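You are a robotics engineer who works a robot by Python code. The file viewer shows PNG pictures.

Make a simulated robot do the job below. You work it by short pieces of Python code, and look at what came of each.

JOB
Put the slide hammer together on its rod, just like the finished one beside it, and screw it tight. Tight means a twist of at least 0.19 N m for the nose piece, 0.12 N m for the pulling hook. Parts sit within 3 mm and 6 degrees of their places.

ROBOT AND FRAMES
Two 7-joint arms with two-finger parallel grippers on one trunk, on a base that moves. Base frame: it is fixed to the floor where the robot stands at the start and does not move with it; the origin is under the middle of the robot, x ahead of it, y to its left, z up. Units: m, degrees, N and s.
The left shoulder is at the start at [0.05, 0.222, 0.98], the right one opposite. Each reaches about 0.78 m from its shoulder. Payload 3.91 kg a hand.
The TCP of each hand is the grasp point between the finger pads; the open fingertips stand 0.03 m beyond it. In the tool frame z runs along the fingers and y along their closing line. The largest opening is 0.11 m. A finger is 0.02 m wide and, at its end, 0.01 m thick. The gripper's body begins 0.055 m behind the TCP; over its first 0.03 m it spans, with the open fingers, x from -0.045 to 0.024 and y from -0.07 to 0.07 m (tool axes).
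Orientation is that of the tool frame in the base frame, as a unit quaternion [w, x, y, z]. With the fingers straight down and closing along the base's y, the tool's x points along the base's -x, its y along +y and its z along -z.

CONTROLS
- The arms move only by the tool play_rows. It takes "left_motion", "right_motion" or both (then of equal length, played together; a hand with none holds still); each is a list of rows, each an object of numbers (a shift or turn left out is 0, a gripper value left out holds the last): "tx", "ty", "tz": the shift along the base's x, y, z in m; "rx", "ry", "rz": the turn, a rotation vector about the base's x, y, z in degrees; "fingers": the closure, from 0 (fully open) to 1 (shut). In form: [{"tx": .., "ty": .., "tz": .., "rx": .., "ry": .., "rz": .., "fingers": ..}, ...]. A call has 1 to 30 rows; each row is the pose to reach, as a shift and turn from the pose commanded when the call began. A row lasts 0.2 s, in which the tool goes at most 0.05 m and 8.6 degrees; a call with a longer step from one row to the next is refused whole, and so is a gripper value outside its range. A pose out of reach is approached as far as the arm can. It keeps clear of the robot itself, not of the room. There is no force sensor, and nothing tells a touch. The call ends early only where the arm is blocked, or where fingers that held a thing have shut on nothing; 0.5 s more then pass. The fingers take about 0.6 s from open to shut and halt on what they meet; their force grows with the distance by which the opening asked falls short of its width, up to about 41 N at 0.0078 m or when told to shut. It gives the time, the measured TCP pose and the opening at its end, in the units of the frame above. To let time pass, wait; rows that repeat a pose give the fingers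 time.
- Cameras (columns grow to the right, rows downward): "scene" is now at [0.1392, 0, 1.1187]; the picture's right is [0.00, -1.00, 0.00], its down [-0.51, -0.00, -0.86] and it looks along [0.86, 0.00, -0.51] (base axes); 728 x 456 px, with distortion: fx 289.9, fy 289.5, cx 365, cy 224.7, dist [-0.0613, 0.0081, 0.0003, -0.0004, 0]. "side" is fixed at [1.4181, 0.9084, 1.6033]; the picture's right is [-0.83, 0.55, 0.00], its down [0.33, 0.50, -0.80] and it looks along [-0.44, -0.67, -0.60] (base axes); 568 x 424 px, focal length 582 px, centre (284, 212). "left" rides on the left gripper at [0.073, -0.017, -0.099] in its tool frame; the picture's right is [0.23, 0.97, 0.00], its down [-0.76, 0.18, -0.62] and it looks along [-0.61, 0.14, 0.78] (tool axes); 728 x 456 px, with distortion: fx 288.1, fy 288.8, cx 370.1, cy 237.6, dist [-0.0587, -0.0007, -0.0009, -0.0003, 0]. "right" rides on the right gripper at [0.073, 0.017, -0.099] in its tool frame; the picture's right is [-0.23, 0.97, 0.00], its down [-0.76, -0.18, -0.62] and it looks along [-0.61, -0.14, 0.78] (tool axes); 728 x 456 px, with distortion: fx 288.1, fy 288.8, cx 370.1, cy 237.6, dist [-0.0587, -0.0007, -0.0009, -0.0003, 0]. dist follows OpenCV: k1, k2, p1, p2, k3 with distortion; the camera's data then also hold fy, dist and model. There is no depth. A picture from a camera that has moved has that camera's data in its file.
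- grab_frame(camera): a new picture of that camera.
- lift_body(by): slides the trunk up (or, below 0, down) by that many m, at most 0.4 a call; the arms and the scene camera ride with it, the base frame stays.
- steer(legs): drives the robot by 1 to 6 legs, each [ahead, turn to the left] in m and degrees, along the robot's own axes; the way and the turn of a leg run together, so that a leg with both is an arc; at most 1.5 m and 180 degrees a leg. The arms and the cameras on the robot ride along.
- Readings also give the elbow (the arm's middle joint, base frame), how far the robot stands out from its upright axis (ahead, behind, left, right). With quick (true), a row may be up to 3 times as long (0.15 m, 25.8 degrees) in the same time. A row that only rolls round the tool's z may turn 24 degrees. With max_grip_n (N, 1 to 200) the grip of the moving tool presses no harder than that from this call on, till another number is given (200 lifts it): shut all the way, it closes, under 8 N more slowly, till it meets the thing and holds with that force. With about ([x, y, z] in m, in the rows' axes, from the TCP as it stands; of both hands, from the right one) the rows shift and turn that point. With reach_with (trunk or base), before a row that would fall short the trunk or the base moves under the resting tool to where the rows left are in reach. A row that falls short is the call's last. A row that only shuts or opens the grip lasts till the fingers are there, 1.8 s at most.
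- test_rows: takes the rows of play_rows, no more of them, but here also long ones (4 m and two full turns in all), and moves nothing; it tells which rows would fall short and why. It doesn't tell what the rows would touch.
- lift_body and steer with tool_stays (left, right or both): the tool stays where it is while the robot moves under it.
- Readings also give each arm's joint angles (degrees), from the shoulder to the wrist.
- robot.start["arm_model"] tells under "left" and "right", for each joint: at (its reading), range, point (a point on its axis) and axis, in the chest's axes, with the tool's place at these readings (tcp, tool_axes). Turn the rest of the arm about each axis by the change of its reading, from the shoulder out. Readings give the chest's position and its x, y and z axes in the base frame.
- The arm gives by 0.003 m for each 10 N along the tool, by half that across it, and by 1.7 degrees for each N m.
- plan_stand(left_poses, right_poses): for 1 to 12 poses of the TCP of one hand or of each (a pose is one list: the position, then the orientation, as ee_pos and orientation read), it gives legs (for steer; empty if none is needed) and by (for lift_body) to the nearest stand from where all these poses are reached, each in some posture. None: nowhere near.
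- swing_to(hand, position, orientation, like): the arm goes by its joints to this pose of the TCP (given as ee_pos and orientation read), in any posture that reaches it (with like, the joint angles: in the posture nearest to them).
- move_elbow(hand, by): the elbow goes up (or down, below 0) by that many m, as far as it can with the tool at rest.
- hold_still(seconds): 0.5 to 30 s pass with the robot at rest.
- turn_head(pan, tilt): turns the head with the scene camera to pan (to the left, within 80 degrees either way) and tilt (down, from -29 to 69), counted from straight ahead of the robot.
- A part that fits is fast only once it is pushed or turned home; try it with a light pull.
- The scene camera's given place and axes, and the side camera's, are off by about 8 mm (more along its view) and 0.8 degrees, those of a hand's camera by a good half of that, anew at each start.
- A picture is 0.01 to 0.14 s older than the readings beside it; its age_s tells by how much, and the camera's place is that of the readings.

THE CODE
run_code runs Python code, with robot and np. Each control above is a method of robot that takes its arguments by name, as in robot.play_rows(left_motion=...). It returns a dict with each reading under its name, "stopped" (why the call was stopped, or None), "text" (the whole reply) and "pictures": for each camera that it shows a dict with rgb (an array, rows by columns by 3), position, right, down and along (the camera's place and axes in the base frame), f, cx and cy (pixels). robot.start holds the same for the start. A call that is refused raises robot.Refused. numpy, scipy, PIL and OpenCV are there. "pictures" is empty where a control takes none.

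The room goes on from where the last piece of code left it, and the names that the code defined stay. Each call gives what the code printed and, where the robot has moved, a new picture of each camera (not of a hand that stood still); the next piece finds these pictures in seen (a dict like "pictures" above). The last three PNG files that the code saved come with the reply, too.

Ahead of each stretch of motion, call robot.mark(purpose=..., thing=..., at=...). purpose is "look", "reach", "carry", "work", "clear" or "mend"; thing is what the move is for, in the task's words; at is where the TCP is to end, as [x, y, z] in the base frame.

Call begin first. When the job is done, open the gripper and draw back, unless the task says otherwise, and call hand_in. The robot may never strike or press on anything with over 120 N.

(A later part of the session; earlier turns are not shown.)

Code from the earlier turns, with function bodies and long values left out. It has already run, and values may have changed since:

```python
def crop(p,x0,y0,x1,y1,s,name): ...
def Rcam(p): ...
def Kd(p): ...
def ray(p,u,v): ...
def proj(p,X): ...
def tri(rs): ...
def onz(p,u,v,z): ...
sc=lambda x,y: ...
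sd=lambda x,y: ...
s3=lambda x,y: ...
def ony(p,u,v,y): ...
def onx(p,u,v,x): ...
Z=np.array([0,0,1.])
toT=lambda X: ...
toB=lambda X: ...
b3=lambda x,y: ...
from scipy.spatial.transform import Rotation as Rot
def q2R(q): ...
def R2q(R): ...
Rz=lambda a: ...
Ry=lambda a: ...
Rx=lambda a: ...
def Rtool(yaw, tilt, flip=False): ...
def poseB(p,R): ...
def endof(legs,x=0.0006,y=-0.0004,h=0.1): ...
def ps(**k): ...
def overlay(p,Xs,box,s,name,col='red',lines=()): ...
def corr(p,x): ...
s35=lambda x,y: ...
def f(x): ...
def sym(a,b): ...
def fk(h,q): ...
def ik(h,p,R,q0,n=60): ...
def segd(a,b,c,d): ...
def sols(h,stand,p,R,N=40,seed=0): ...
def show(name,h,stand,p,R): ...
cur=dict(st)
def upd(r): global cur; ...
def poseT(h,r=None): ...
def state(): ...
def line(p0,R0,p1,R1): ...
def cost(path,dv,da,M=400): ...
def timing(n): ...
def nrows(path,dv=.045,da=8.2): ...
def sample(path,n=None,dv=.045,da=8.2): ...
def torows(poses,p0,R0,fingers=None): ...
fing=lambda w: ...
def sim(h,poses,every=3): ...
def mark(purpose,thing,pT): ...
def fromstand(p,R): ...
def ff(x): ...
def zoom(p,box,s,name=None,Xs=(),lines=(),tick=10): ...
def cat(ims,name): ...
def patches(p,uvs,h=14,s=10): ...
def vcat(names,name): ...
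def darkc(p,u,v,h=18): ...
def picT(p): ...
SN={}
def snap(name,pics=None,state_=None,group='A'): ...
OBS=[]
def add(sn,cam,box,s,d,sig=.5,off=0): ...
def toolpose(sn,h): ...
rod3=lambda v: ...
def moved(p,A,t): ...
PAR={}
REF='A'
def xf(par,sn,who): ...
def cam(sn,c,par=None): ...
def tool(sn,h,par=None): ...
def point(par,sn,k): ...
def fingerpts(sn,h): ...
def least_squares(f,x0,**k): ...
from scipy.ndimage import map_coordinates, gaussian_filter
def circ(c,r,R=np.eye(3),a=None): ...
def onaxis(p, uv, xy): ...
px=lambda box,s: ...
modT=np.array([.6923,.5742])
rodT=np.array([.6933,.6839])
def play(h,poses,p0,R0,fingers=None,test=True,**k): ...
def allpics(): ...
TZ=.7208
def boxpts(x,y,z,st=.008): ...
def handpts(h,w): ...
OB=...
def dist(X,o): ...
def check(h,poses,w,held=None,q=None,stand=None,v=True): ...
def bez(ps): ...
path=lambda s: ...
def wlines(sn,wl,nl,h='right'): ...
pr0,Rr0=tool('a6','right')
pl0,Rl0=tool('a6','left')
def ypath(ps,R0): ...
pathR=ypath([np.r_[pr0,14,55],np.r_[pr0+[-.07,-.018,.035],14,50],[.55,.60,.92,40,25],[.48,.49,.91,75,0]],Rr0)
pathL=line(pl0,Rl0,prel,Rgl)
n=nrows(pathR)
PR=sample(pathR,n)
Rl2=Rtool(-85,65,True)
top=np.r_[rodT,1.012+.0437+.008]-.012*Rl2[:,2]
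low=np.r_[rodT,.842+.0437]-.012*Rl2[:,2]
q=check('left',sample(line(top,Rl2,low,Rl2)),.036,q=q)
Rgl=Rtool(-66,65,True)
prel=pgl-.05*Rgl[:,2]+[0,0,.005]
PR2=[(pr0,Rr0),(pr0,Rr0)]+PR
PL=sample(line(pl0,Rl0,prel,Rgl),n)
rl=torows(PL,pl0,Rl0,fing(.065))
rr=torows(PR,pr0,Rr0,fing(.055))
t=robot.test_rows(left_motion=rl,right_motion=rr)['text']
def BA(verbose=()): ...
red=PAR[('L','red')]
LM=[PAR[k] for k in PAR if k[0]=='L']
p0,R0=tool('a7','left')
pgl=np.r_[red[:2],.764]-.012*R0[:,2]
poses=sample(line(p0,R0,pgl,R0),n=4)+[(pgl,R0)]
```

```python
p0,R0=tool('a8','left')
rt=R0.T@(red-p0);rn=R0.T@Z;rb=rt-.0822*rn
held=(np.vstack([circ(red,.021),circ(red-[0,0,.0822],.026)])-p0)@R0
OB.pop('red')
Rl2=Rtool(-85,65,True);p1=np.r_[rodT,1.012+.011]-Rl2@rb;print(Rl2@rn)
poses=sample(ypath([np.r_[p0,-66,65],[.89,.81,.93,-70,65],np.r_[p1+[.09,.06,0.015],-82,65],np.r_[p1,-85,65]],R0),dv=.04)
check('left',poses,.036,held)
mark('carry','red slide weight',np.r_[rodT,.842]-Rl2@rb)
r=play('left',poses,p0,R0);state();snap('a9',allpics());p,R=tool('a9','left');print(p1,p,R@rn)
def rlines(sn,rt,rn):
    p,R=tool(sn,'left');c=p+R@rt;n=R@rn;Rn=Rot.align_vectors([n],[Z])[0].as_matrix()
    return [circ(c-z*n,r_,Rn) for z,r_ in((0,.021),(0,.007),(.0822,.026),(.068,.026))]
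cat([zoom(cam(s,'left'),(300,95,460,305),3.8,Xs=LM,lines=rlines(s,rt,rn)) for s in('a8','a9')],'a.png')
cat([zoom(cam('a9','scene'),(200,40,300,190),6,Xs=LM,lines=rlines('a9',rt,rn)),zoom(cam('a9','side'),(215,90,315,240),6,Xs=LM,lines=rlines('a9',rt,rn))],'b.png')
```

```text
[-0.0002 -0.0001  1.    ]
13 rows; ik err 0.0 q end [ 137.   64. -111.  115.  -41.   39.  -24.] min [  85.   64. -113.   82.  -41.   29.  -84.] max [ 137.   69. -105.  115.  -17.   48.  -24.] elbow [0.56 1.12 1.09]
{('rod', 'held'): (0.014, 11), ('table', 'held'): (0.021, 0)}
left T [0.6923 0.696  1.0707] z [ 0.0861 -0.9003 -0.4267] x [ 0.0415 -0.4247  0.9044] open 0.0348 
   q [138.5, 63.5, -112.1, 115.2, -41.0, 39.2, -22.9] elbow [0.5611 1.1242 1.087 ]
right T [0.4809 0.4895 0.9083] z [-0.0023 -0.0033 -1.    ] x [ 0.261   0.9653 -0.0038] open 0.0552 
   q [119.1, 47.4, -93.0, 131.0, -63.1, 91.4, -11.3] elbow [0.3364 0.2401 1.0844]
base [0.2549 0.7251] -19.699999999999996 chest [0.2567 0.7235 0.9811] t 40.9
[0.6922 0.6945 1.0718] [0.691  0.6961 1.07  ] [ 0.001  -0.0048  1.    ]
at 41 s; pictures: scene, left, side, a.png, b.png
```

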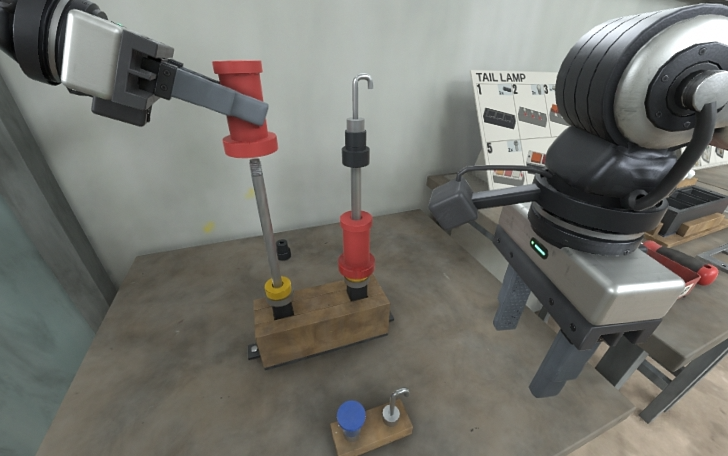

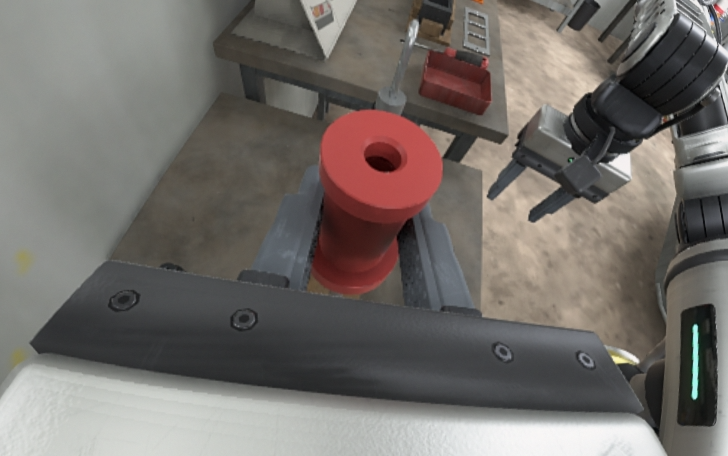

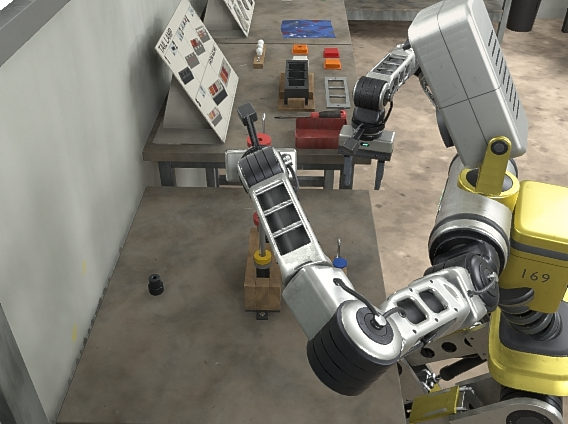

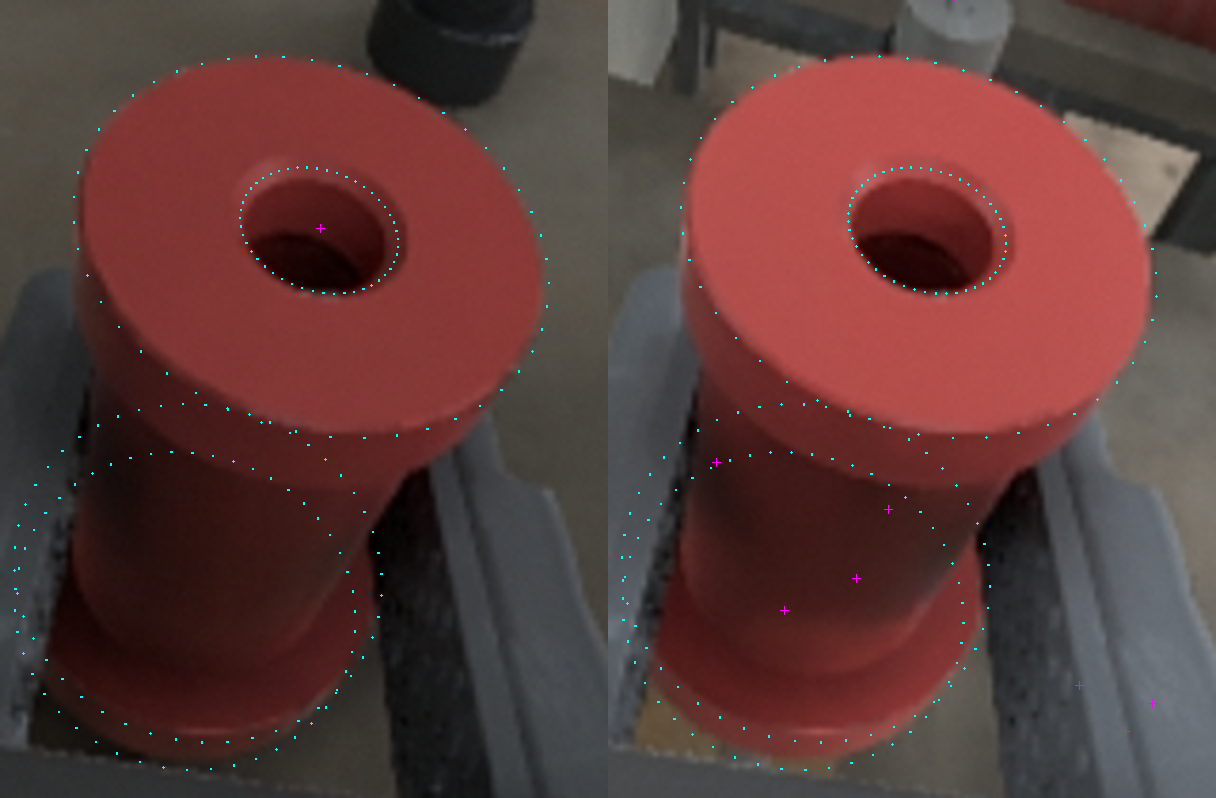

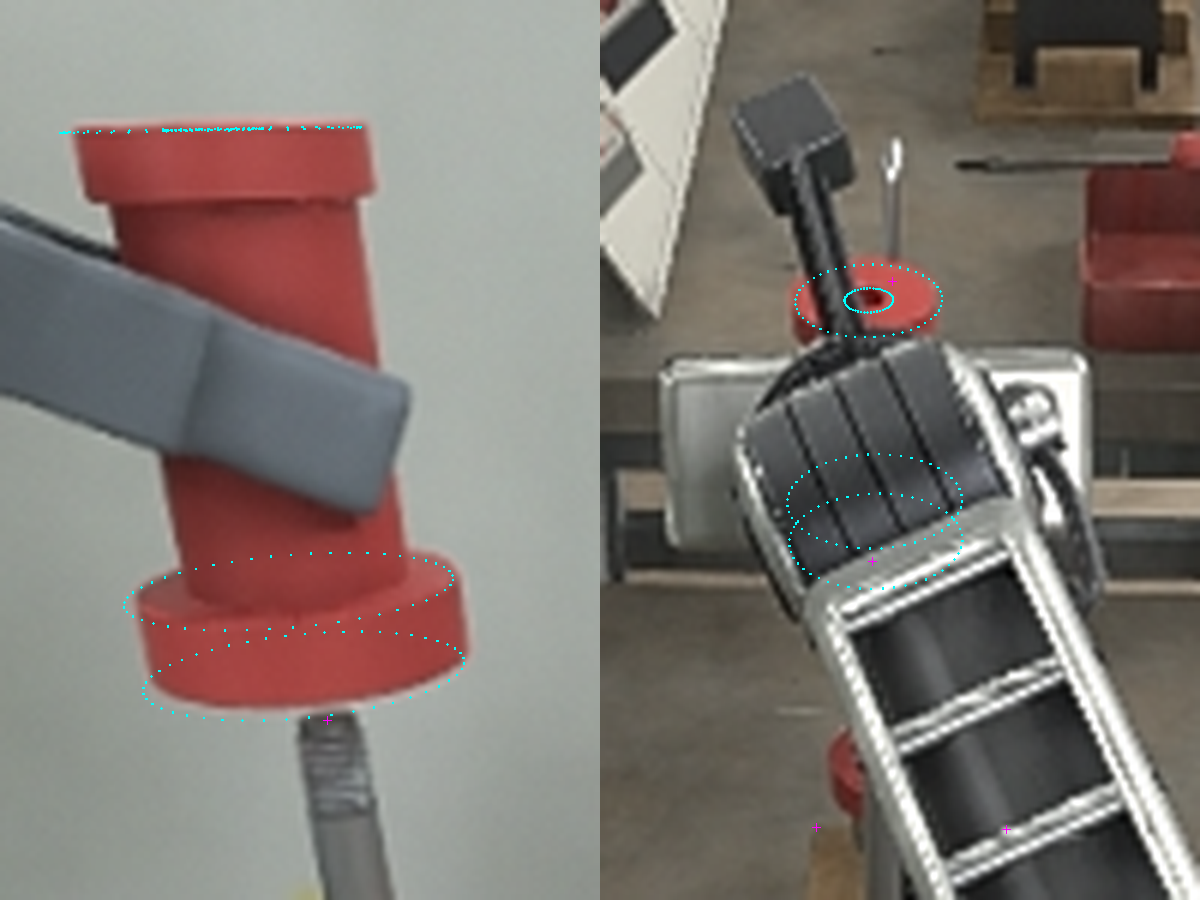

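```python
def sil(c,xy,zs,r,win=.003,v=True):
    # lateral centre (to the camera's left) and radius of an upright cylinder at heights zs
    o=c['position'];dv=np.r_[np.array(xy)-o[:2],0];dv/=np.linalg.norm(dv);lat=np.cross(Z,dv);im=c['rgb'].astype(float);out=[]
    for z0,z1 in zs:
        e=[]
        for sg in(1,-1):
            s=sg*r+np.linspace(-win,win,121);pr=0
            for z in np.linspace(z0,z1,15):
                uv=proj(c,np.r_[xy,z]+s[:,None]*lat);pr=pr+np.array([map_coordinates(im[...,k],uv.T[::-1],order=1,mode='nearest') for k in range(3)])
            pxs=np.linalg.norm(uv[-1]-uv[0])/120
            g=np.linalg.norm(gaussian_filter(pr,(0,.5/pxs),order=(0,1)),axis=0);i=g[10:-10].argmax()+10
            e.append(s[i])
        out.append(((z0+z1)/2,(e[0]+e[1])/2*1000,(e[0]-e[1])/2*1000))
    if v:print('lat',np.round(lat[:2],2),[tuple(float(round(x,k)) for x,k in zip(o_,(3,2,2))) for o_ in out])
    return np.array(out),lat
c=cam('a9','scene')
sil(c,rodT,[(.94,.96),(.96,.98),(.98,.994),(.998,1.008)],.006)
sil(c,rodT,[(1.025,1.033)],.0255);sil(c,rodT,[(1.042,1.05),(1.082,1.09)],.018);sil(c,rodT,[(1.095,1.102)],.0208)
c=cam('a9','side');sil(c,rodT,[(1.097,1.104)],.021,.004);sil(c,rodT,[(.86,.9)],.006,.004)
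sil(cam('a8','side'),rodT,[(.86,.9),(.94,.98)],.006,.004)
c=cam('a9','left');sil(c,modT,[(1.04,1.046)],.0095);sil(c,modT,[(1.052,1.07)],.0027,.002);sil(c,rodT,[(1.096,1.102)],.0208);sil(c,rodT,[(1.075,1.085),(1.045,1.06)],.018)
print(PAR[('L','mcol')],modT)
```

```text
lat [-0.03  1.  ] [(0.95, 0.25, 5.95), (0.97, 0.1, 5.9), (0.987, 0.13, 5.92), (1.003, 0.0, 5.65)]
lat [-0.03  1.  ] [(1.029, 0.43, 25.82)]
lat [-0.03  1.  ] [(1.046, 0.4, 17.75), (1.086, 0.15, 17.7)]
lat [-0.03  1.  ] [(1.099, 0.15, 20.7)]
lat [1.   0.07] [(1.101, 0.53, 20.6)]
lat [1.   0.07] [(0.88, -0.03, 6.03)]
lat [1.   0.07] [(0.88, -0.23, 6.3), (0.96, 0.47, 7.53)]
lat [ 1.   -0.03] [(1.043, -1.83, 9.98)]
lat [ 1.   -0.03] [(1.061, -0.95, 2.22)]
lat [ 1.   -0.07] [(1.099, -1.23, 21.52)]
lat [ 1.   -0.07] [(1.08, 2.03, 18.42), (1.052, -0.75, 19.45)]
[0.6918 0.5743 1.0468] [0.6923 0.5742]
at 41 s; pictures: none, as the robot has not moved
```

```python
p0,R0=tool('a9','left')
zs=[.005,.010,.015,.022,.032,.046,.064,.084,.104,.124,.144,.162,.174,.1795]
poses=[(p0+[-.0003*z/.18,-.0003+.0006*z/.18,-z],R0) for z in zs]
r=play('left',poses,p0,R0);state();snap('a10',allpics());print(poses[-1][0],tool('a10','left')[0])
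zoom(cam('a10','scene'),(220,140,400,330),5,'a.png')
```

```text
left T [0.691  0.6971 0.8913] z [ 0.0766 -0.9028 -0.4231] x [ 0.038  -0.4214  0.9061] open 0.0348 
   q [116.0, 69.0, -121.3, 125.7, -50.5, 17.9, -39.5] elbow [0.5754 1.1352 1.0266]
right T [0.4809 0.4894 0.908 ] z [-0.0007 -0.0044 -1.    ] x [ 0.261   0.9653 -0.0044] open 0.0552 
   q [119.1, 47.4, -93.0, 130.9, -63.1, 91.4, -11.3] elbow [0.3336 0.2396 1.0843]
base [0.2549 0.7251] -19.699999999999996 chest [0.2567 0.7235 0.9806] t 44.1
[0.6907 0.6964 0.8905] [0.6922 0.6957 0.8905]
at 44 s; pictures: scene, left, side, a.png
```

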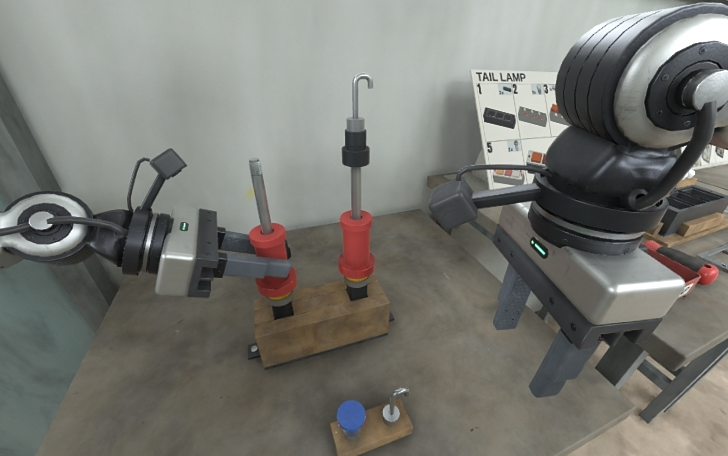

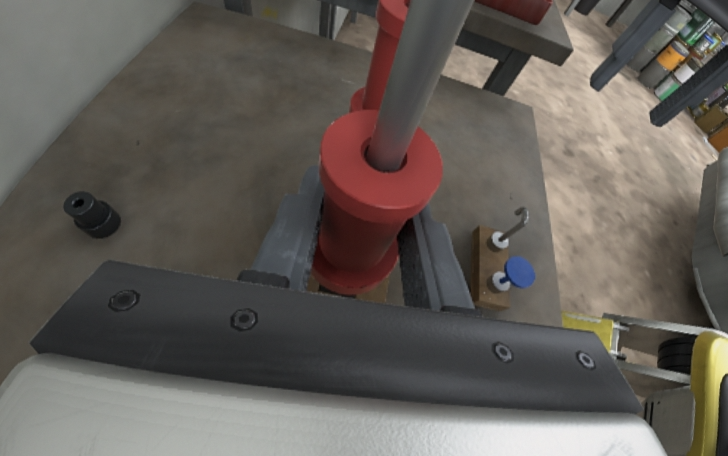

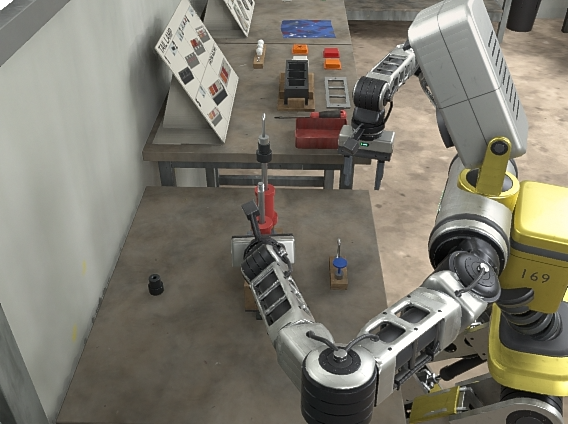

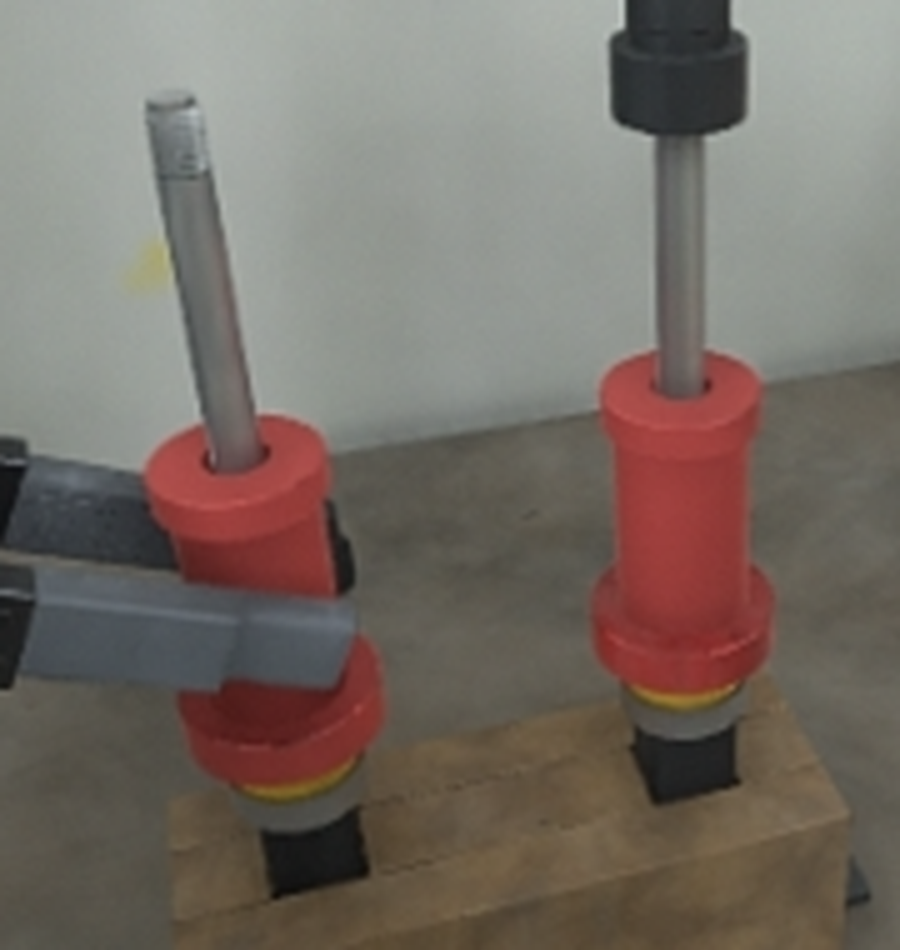

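```python
OB['w1']=('c',rodT,.026,.842,.857);OB['w2']=('c',rodT,.021,.85,.925)
nos=PAR[('L','nose')];c0=np.array([.2555,.7243,0])
p0,R0=tool('a10','left');TURN=-15
pre=np.r_[nos[:2],.815];pre0=c0+Rz(-TURN)@(pre-c0);print(pre0)
PL=sample(ypath([np.r_[p0,-85,65],np.r_[p0+[-.005,.09,.03],-82,60],[.79,.86,.91,-20,20],np.r_[pre0,75,0]],R0))
q=check('left',PL,.06)
pr,Rr_=tool('a10','right')
for a in(-5,-10,-15,-18):
    stn=(c0[0],c0[1],-19.7+a,.98)
    q2=check('left',[(c0+Rz(a)@(pre0-c0),Rz(a)@PL[-1][1])],.06,q=q,stand=stn);check('right',[(c0+Rz(a)@(pr-c0),Rz(a)@Rr_)],.055,stand=stn)
stn=(c0[0],c0[1],-34.7,.98)
q2=check('left',[(np.r_[nos[:2],z],Rtool(60,0,True)) for z in(.815,.79,.7535)],.06,q=q,stand=stn)
for hd in(-34.7,-19.7,-12,-5):
    stn=(c0[0],c0[1],hd,.98);print('heading',hd)
    check('left',[(np.r_[rodT,1.045],Rtool(90,0,True))],.03,q=[125,37,-87,80,-56,112,160],stand=stn)
    check('right',[(np.r_[rodT,1.085],Rtool(200,0,True))],.03,q=[125,0,-87,70,-56,112,-140],stand=stn)
print(onz(cam('a3','right'),268,88,TZ),onz(cam('a3','right'),450,80,TZ),onz(cam('a8','left'),200,113,TZ))
print(robot.test_rows(left_motion=torows(PL,p0,R0))['text'])
```

```text
[0.9154 0.8418 0.815 ]
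24 rows; ik err 0.0002 q end [ 110.   32. -133.   53.  -57.   77.  105.] min [ 110.   32. -134.   53.  -89.   22.  -37.] max [ 144.   84. -124.  130.  -53.   77.  105.] elbow [0.66 0.97 1.06]
{('rod', 'hand'): (0.022, 0), ('washer', 'hand'): (0.036, 0), ('w1', 'hand'): (0.019, 0), ('w2', 'hand'): (0.007, 0)}
1 rows; ik err 0.0 q end [ 110.   32. -133.   52.  -56.   77.  105.] min [ 110.   32. -133.   52.  -56.   77.  105.] max [ 110.   32. -133.   52.  -56.   77.  105.] elbow [0.68 0.93 1.06]
{}
1 rows; ik err 0.0 q end [119.  47. -93. 131. -63.  91. -11.] min [119.  47. -93. 131. -63.  91. -11.] max [119.  47. -93. 131. -63.  91. -11.] elbow [0.3  0.24 1.08]
{}
1 rows; ik err 0.0 q end [ 110.   32. -133.   52.  -56.   77.  105.] min [ 110.   32. -133.   52.  -56.   77.  105.] max [ 110.   32. -133.   52.  -56.   77.  105.] elbow [0.7  0.89 1.06]
{('nose', 'hand'): (0.038, 0), ('wall', 'hand'): (0.038, 0)}
1 rows; ik err 0.0 q end [119.  47. -93. 131. -63.  91. -11.] min [119.  47. -93. 131. -63.  91. -11.] max [119.  47. -93. 131. -63.  91. -11.] elbow [0.25 0.23 1.08]
{}
1 rows; ik err 0.0 q end [ 110.   32. -133.   52.  -56.   77.  105.] min [ 110.   32. -133.   52.  -56.   77.  105.] max [ 110.   32. -133.   52.  -56.   77.  105.] elbow [0.71 0.85 1.06]
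{('nose', 'hand'): (0.028, 0)}
1 rows; ik err 0.0 q end [119.  47. -93. 131. -63.  91. -11.] min [119.  47. -93. 131. -63.  91. -11.] max [119.  47. -93. 131. -63.  91. -11.] elbow [0.21 0.24 1.08]
{}
1 rows; ik err 0.0 q end [ 110.   32. -133.   52.  -56.   77.  105.] min [ 110.   32. -133.   52.  -56.   77.  105.] max [ 110.   32. -133.   52.  -56.   77.  105.] elbow [0.72 0.83 1.06]
{('nose', 'hand'): (0.027, 0)}
1 rows; ik err 0.0 q end [119.  47. -93. 131. -63.  91. -11.] min [119.  47. -93. 131. -63.  91. -11.] max [119.  47. -93. 131. -63.  91. -11.] elbow [0.18 0.24 1.08]
{}
3 rows; ik err 0.0 q end [ 104.   31. -133.   52.  -57.   71.  105.] min [ 104.   31. -133.   52.  -57.   71.  105.] max [ 110.   32. -133.   52.  -56.   77.  105.] elbow [0.72 0.85 1.03]
{('table', 'hand'): (0.003, 2), ('nose', 'hand'): (0.014, 2)}
heading -34.7
1 rows; ik err 0.0 q end [ 148.   43. -118.   97.  -49.  100.  172.] min [ 148.   43. -118.   97.  -49.  100.  172.] max [ 148.   43. -118.   97.  -49.  100.  172.] elbow [0.64 0.96 1.17]
{('rod', 'hand'): (0.009, 0)}
1 rows; ik err 0.0738 q end [ 129.  -23.  -81.   34.  -61.  105. -162.] min [ 129.  -23.  -81.   34.  -61.  105. -162.] max [ 129.  -23.  -81.   34.  -61.  105. -162.] elbow [0.42 0.51 1.15]
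{}
heading -19.7
1 rows; ik err 0.0 q end [125.  26. -91.  82. -60. 108. 170.] min [125.  26. -91.  82. -60. 108. 170.] max [125.  26. -91.  82. -60. 108. 170.] elbow [0.63 0.95 1.14]
{('rod', 'hand'): (0.009, 0)}
1 rows; ik err 0.0004 q end [ 128.  -23.  -90.   24.  -61.  115. -166.] min [ 128.  -23.  -90.   24.  -61.  115. -166.] max [ 128.  -23.  -90.   24.  -61.  115. -166.] elbow [0.47 0.55 1.14]
{}
heading -12
1 rows; ik err 0.0 q end [124.  16. -90.  73. -61. 107. 164.] min [124.  16. -90.  73. -61. 107. 164.] max [124.  16. -90.  73. -61. 107. 164.] elbow [0.6  0.94 1.14]
{('rod', 'hand'): (0.009, 0)}
1 rows; ik err 0.0 q end [ 126.   -8.  -87.   44.  -62.  113. -153.] min [ 126.   -8.  -87.   44.  -62.  113. -153.] max [ 126.   -8.  -87.   44.  -62.  113. -153.] elbow [0.5  0.51 1.15]
{}
heading -5
1 rows; ik err 0.0001 q end [123.   6. -90.  64. -61. 107. 158.] min [123.   6. -90.  64. -61. 107. 158.] max [123.   6. -90.  64. -61. 107. 158.] elbow [0.57 0.93 1.14]
{('rod', 'hand'): (0.009, 0)}
1 rows; ik err 0.0 q end [ 126.    3.  -88.   56.  -61.  112. -146.] min [ 126.    3.  -88.   56.  -61.  112. -146.] max [ 126.    3.  -88.   56.  -61.  112. -146.] elbow [0.53 0.48 1.16]
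{}
[1.0334 0.9855 0.7208] [1.0298 0.6178 0.7208] [1.0397 0.7735 0.7208]
every row is in reach
at 44 s; pictures: scene, side
```

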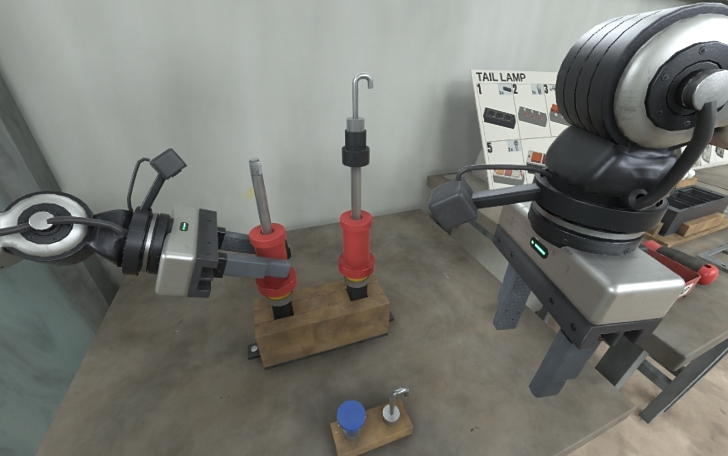

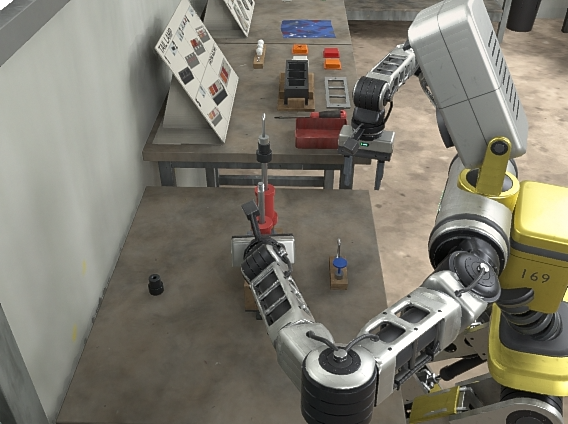

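```python
mark('clear','red slide weight',p0+[-.005,.09,.03])
upd(robot.play_rows(left_motion=[{'fingers':fing(.062)}]));print(cur['left_opening'])
mark('reach','nose piece',np.r_[nos[:2],.7535])
r=play('left',PL,p0,R0,[fing(.062)]*6+[fing(.05)]*(len(PL)-6));state()
if not r['stopped'] and toT(cur['left_elbow'])[1]>.955:
    r=upd(robot.steer(legs=[[0,-14.5]]));state()
snap('b0',allpics(),group='B');print(tool('b0','left')[0],pre)
```

```text
0.0618
left T [0.9152 0.8418 0.818 ] z [-0.0095 -0.0031 -1.    ] x [ 0.2573  0.9663 -0.0055] open 0.0497 
   q [106.2, 34.3, -121.3, 51.7, -65.3, 82.0, 106.6] elbow [0.6653 0.9761 1.0375]
right T [0.4807 0.4895 0.9081] z [-0.0007 -0.0044 -1.    ] x [ 0.2592  0.9658 -0.0044] open 0.0552 
   q [119.2, 47.4, -92.9, 130.9, -63.0, 91.5, -11.3] elbow [0.3336 0.2396 1.0843]
base [0.2549 0.7251] -19.699999999999996 chest [0.2549 0.7248 0.9797] t 49.8
left T [0.9228 0.6737 0.8177] z [-0.007  -0.0018 -1.    ] x [ 0.4923  0.8704 -0.005 ] open 0.0497 
   q [106.2, 34.3, -121.3, 51.8, -65.4, 82.0, 106.6] elbow [0.7143 0.8682 1.0393]
right T [0.4146 0.4412 0.9098] z [-0.0026 -0.0058 -1.    ] x [ 0.494   0.8694 -0.0063] open 0.0552 
   q [119.2, 47.4, -92.9, 130.9, -63.0, 91.5, -11.3] elbow [0.2114 0.2345 1.085 ]
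base [0.2562 0.7252] -33.99999999999999 chest [0.2549 0.7248 0.9797] t 51.2
[0.9234 0.6738 0.8159] [0.9234 0.667  0.815 ]
at 51 s; pictures: scene, right, left, side
```

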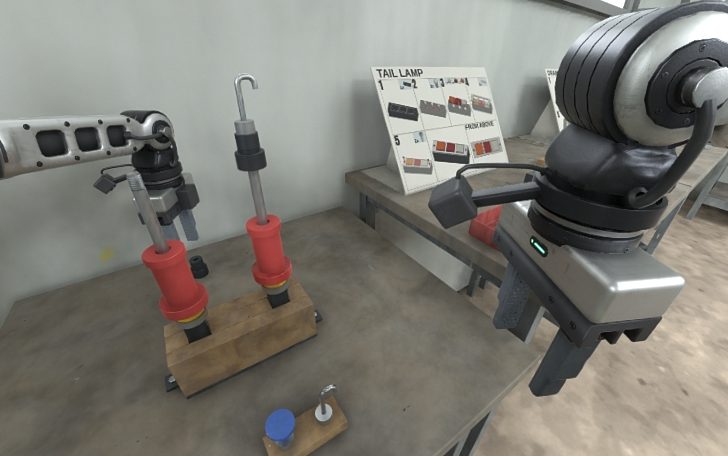

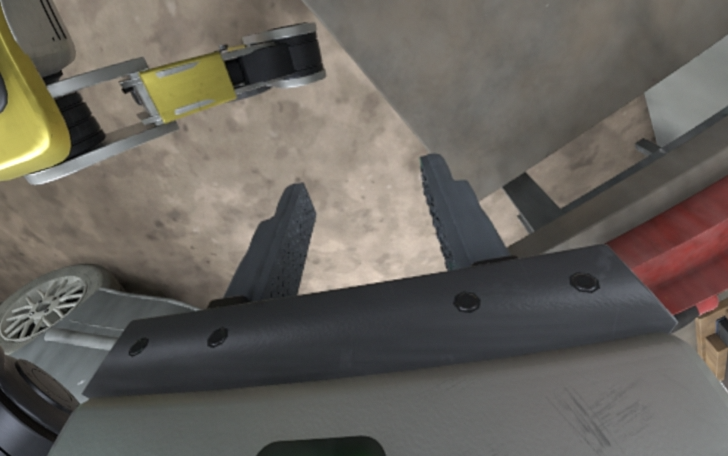

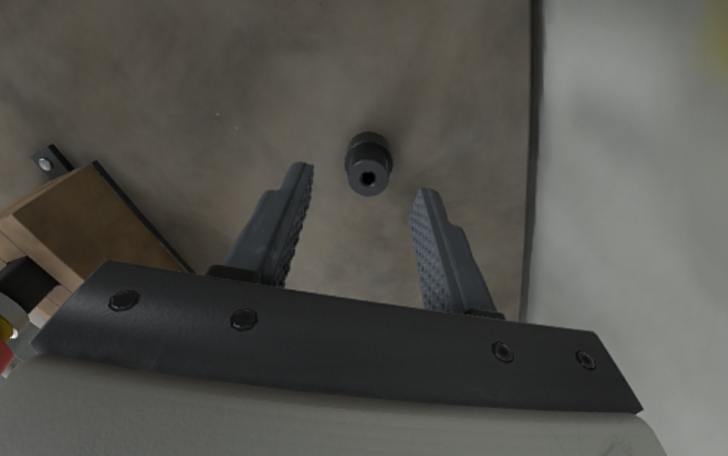

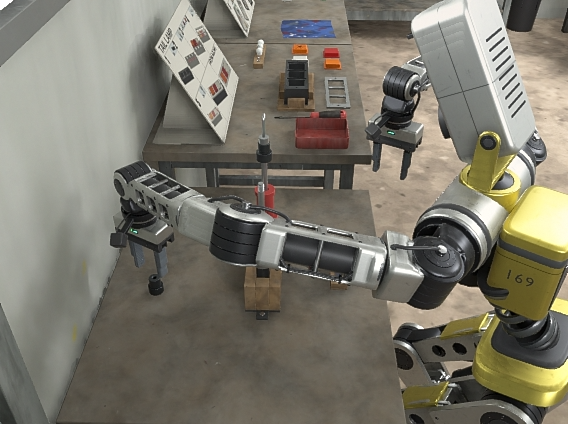

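```python
def fkT(h,s=None):
    s=s or cur;b=s['robot x, y, heading'];Rc=Rz(b[2]+35.1);t,R,pp,ax=fk(h,s[h+'_joint angles']);return Rc@t+toT([b[0],b[1],.98]),Rc@R
print(tool('b0','left')[1][:,2],poseT('left')[1][:,2],fkT('left'))
for s in('a7','a8','a9','a10'):print(s,toolpose(s,'left')[0],SN[s]['pose']['left'][0],fkT('left',SN[s]['s'])[0],toolpose(s,'left')[1][:,2],fkT('left',SN[s]['s'])[1][:,2])
def bright(c,k=2.):
    q=dict(c);q['rgb']=np.clip(c['rgb']*float(k),0,255).astype(np.uint8);return q
def nlines(top,n=Z):
    Rn=Rot.align_vectors([n],[Z])[0].as_matrix()
    return [circ(top-z*n,r_,Rn) for z,r_ in((0,.0115),(0,.0042),(.0204,.0158),(.039,.0158))]
zoom(bright(cam('b0','left'),2.5),(290,115,440,235),8,'a.png',Xs=LM,lines=nlines(nos))
zoom(bright(cam('b0','left')),(0,130,150,260),6,'b.png',Xs=LM)
zoom(bright(cam('b0','scene'),1.4),(110,60,370,440),3.3,'c.png',Xs=LM+fingerpts('b0','left'))
```

```text
[-0.0079 -0.0023 -1.    ] [-0.007  -0.0018 -1.    ] (array([0.924 , 0.6766, 0.818 ]), array([[ 0.4908,  0.8713, -0.0075],
       [ 0.8713, -0.4908, -0.0006],
       [-0.0042, -0.0063, -1.    ]]))
a7 [0.8799 0.8535 0.7941] [0.8782 0.8534 0.7918] [0.8777 0.8538 0.7936] [ 0.3666 -0.8286 -0.4231] [ 0.366  -0.8289 -0.4232]
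a8 [0.8983 0.8132 0.7694] [0.8967 0.8147 0.7706] [0.8969 0.8147 0.7695] [ 0.3657 -0.8293 -0.4225] [ 0.3659 -0.8293 -0.4224]
a9 [0.691  0.6961 1.07  ] [0.6923 0.696  1.0707] [0.6912 0.6965 1.0706] [ 0.0877 -0.9    -0.427 ] [ 0.0859 -0.8994 -0.4286]
a10 [0.6922 0.6957 0.8905] [0.691  0.6971 0.8913] [0.6905 0.697  0.8916] [ 0.0795 -0.9035 -0.4212] [ 0.0777 -0.9032 -0.422 ]
at 51 s; pictures: a.png, b.png, c.png
```

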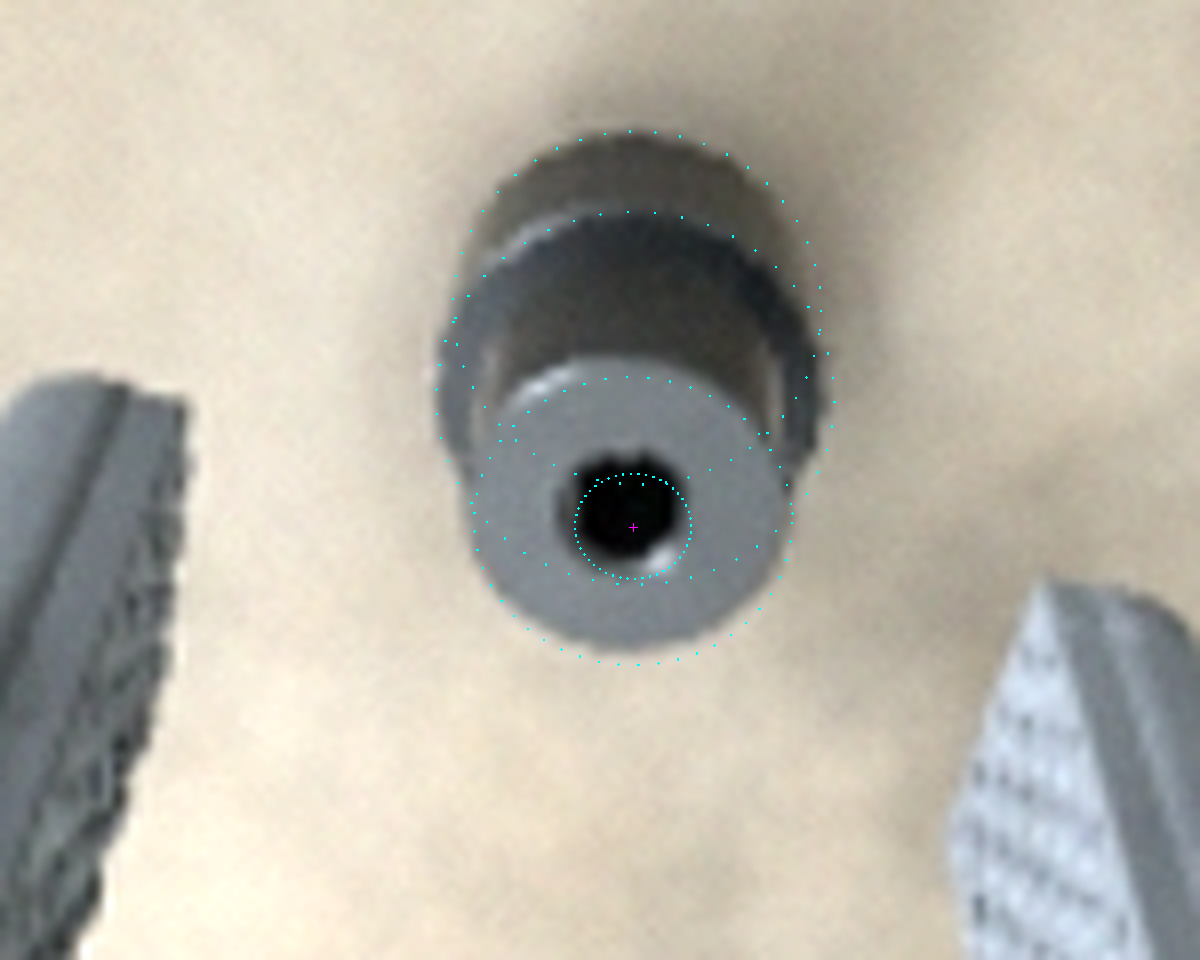

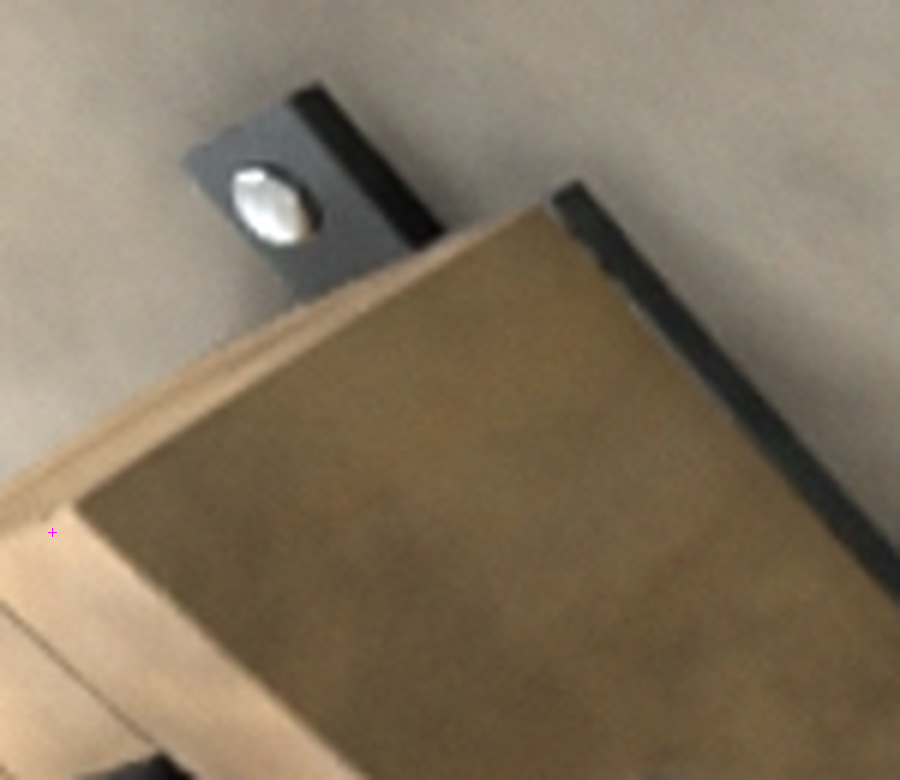

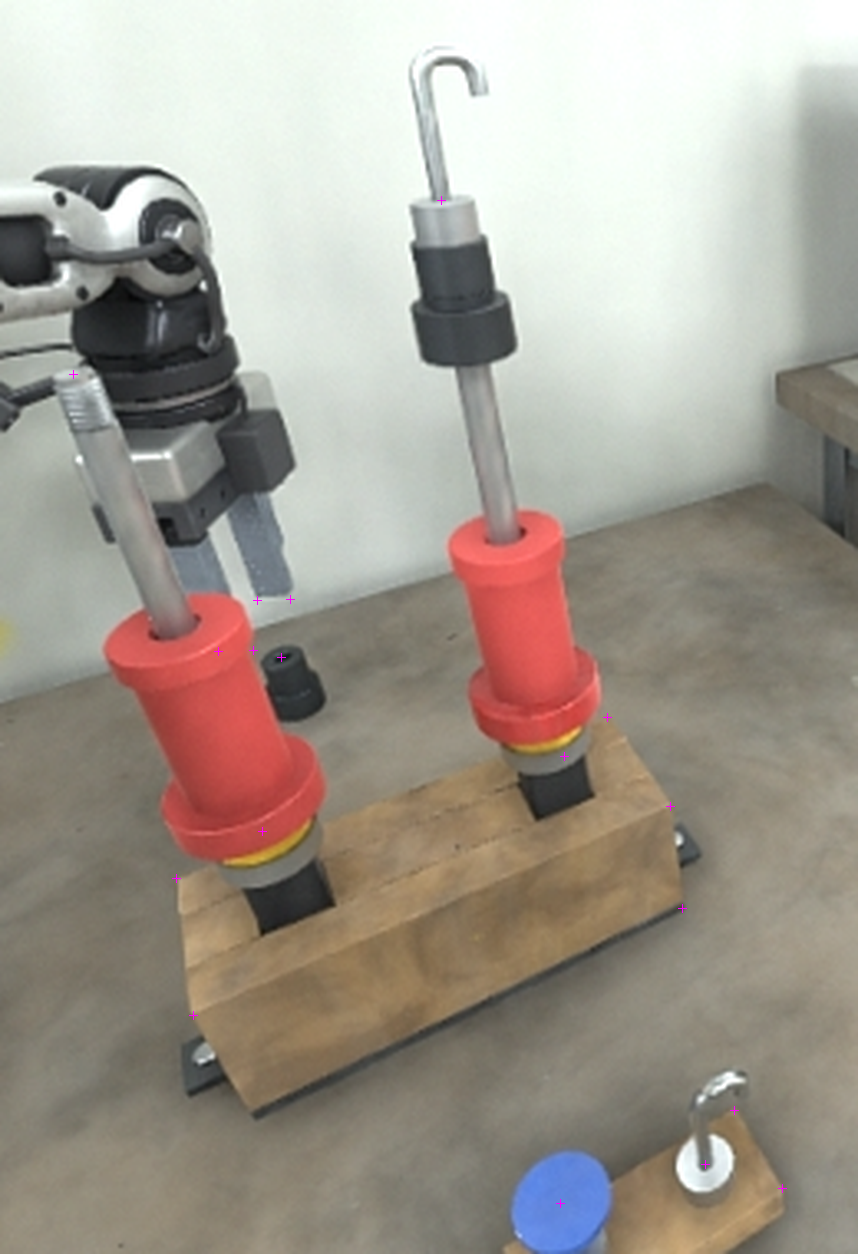

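```python
add('b0','left',(290,115),8,{'nose':(624,508)},.4)
add('b0','left',(290,115),8,{('left','cor',-1,1):(190,397),('left','cor',1,1):(1042,579),('left','cor',1,-1):(943,835)},1.)
add('b0','left',(0,130),6,{'BL':(73,504)})
add('b0','scene',(110,60),3.3,dict(rod=(75,374),mcol=(443,201),nose=(283,656),BL=(178,879),FL=(195,1014),FR=(671,806),pFR=(683,909),blue=(561,1203),hcol=(705,1163),sBR=(735,1111),sFR=(784,1189)))
add('b0','scene',(110,60),3.3,{('left','cor',1,1):(258,597),('left','cor',1,-1):(292,595)},.7)
BA(['c','g','nose','rod','hcol'])
nos=PAR[('L','nose')];LM=[PAR[k] for k in PAR if k[0]=='L']
p0,R0=tool('b0','left');print(p0,R0[:,2])
R1=Rot.align_vectors([-Z],[R0[:,2]])[0].as_matrix()@R0;p1=np.r_[nos[:2],.7538]
mark('reach','nose piece',p1)
poses=[(p0+(p1-p0)*np.array([a,a,b]),R1) for a,b in((.6,.25),(1,.62),(1,.9),(1,1))]
r=play('left',poses,p0,R0);snap('b1',allpics(),group='B');print(p1,tool('b1','left'),fkT('left'))
zoom(bright(cam('b1','left'),2.5),(290,145,440,305),7,'a.png',Xs=LM+fingerpts('b1','left'),lines=nlines(nos))
cat([zoom(bright(cam('b1','scene'),1.6),(170,225,230,295),10,Xs=LM+fingerpts('b1','left')),zoom(bright(cam('b1','side'),1.6),(120,245,190,315),10,Xs=LM+fingerpts('b1','left'))],'b.png')
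```

```text
rms 0.5112919933065407
('c', 'scene') [-0.0003 -0.0063  0.0054  0.0045  0.0132  0.0028] [1.3 1.7 1.3 0.8 0.7 0.9]
('c', 'side') [ 0.0017 -0.0057 -0.0027  0.0054  0.0009 -0.0033] [2.6 2.7 1.9 3.5 3.2 2.6]
('c', 'left') [-0.0053  0.0026 -0.0073  0.0038  0.0013  0.0058] [2.  1.7 1.6 0.2 0.4 0.7]
('c', 'right') [ 0.004  -0.0084 -0.0021  0.0017  0.0029  0.0039] [1.8 1.6 1.6 0.2 0.4 0.7]
('g', '0') [ 0.     -0.0002 -0.0008] [1.4 1.6 1.9]
('H', ('right', 'held', 'w')) [-0.0039 -0.0001  0.0208] [0.5 0.2 1. ]
('g', 'B') [ 0.     -0.0005  0.0007] [0.6 0.8 1.7]
('L', 'hcol') [0.5316 0.5858 0.7503] [0.6 0.6 0.7]
('L', 'nose') [0.923  0.6673 0.7592] [0.5 0.6 0.7]
('L', 'rod') [0.6931 0.6839 1.0123] [0.7 0.4 0.7]
[0.9236 0.6735 0.8169] [-0.0092 -0.0021 -1.    ]
[0.923  0.6673 0.7538] (array([0.9219, 0.6668, 0.7526]), array([[ 0.4925,  0.8703,  0.0072],
       [ 0.8703, -0.4926,  0.001 ],
       [ 0.0044,  0.0058, -1.    ]])) (array([0.922 , 0.6709, 0.7542]), array([[ 0.491 ,  0.8712,  0.0049],
       [ 0.8712, -0.491 ,  0.0015],
       [ 0.0037,  0.0035, -1.    ]]))
at 52 s; pictures: scene, left, side, a.png, b.png
```

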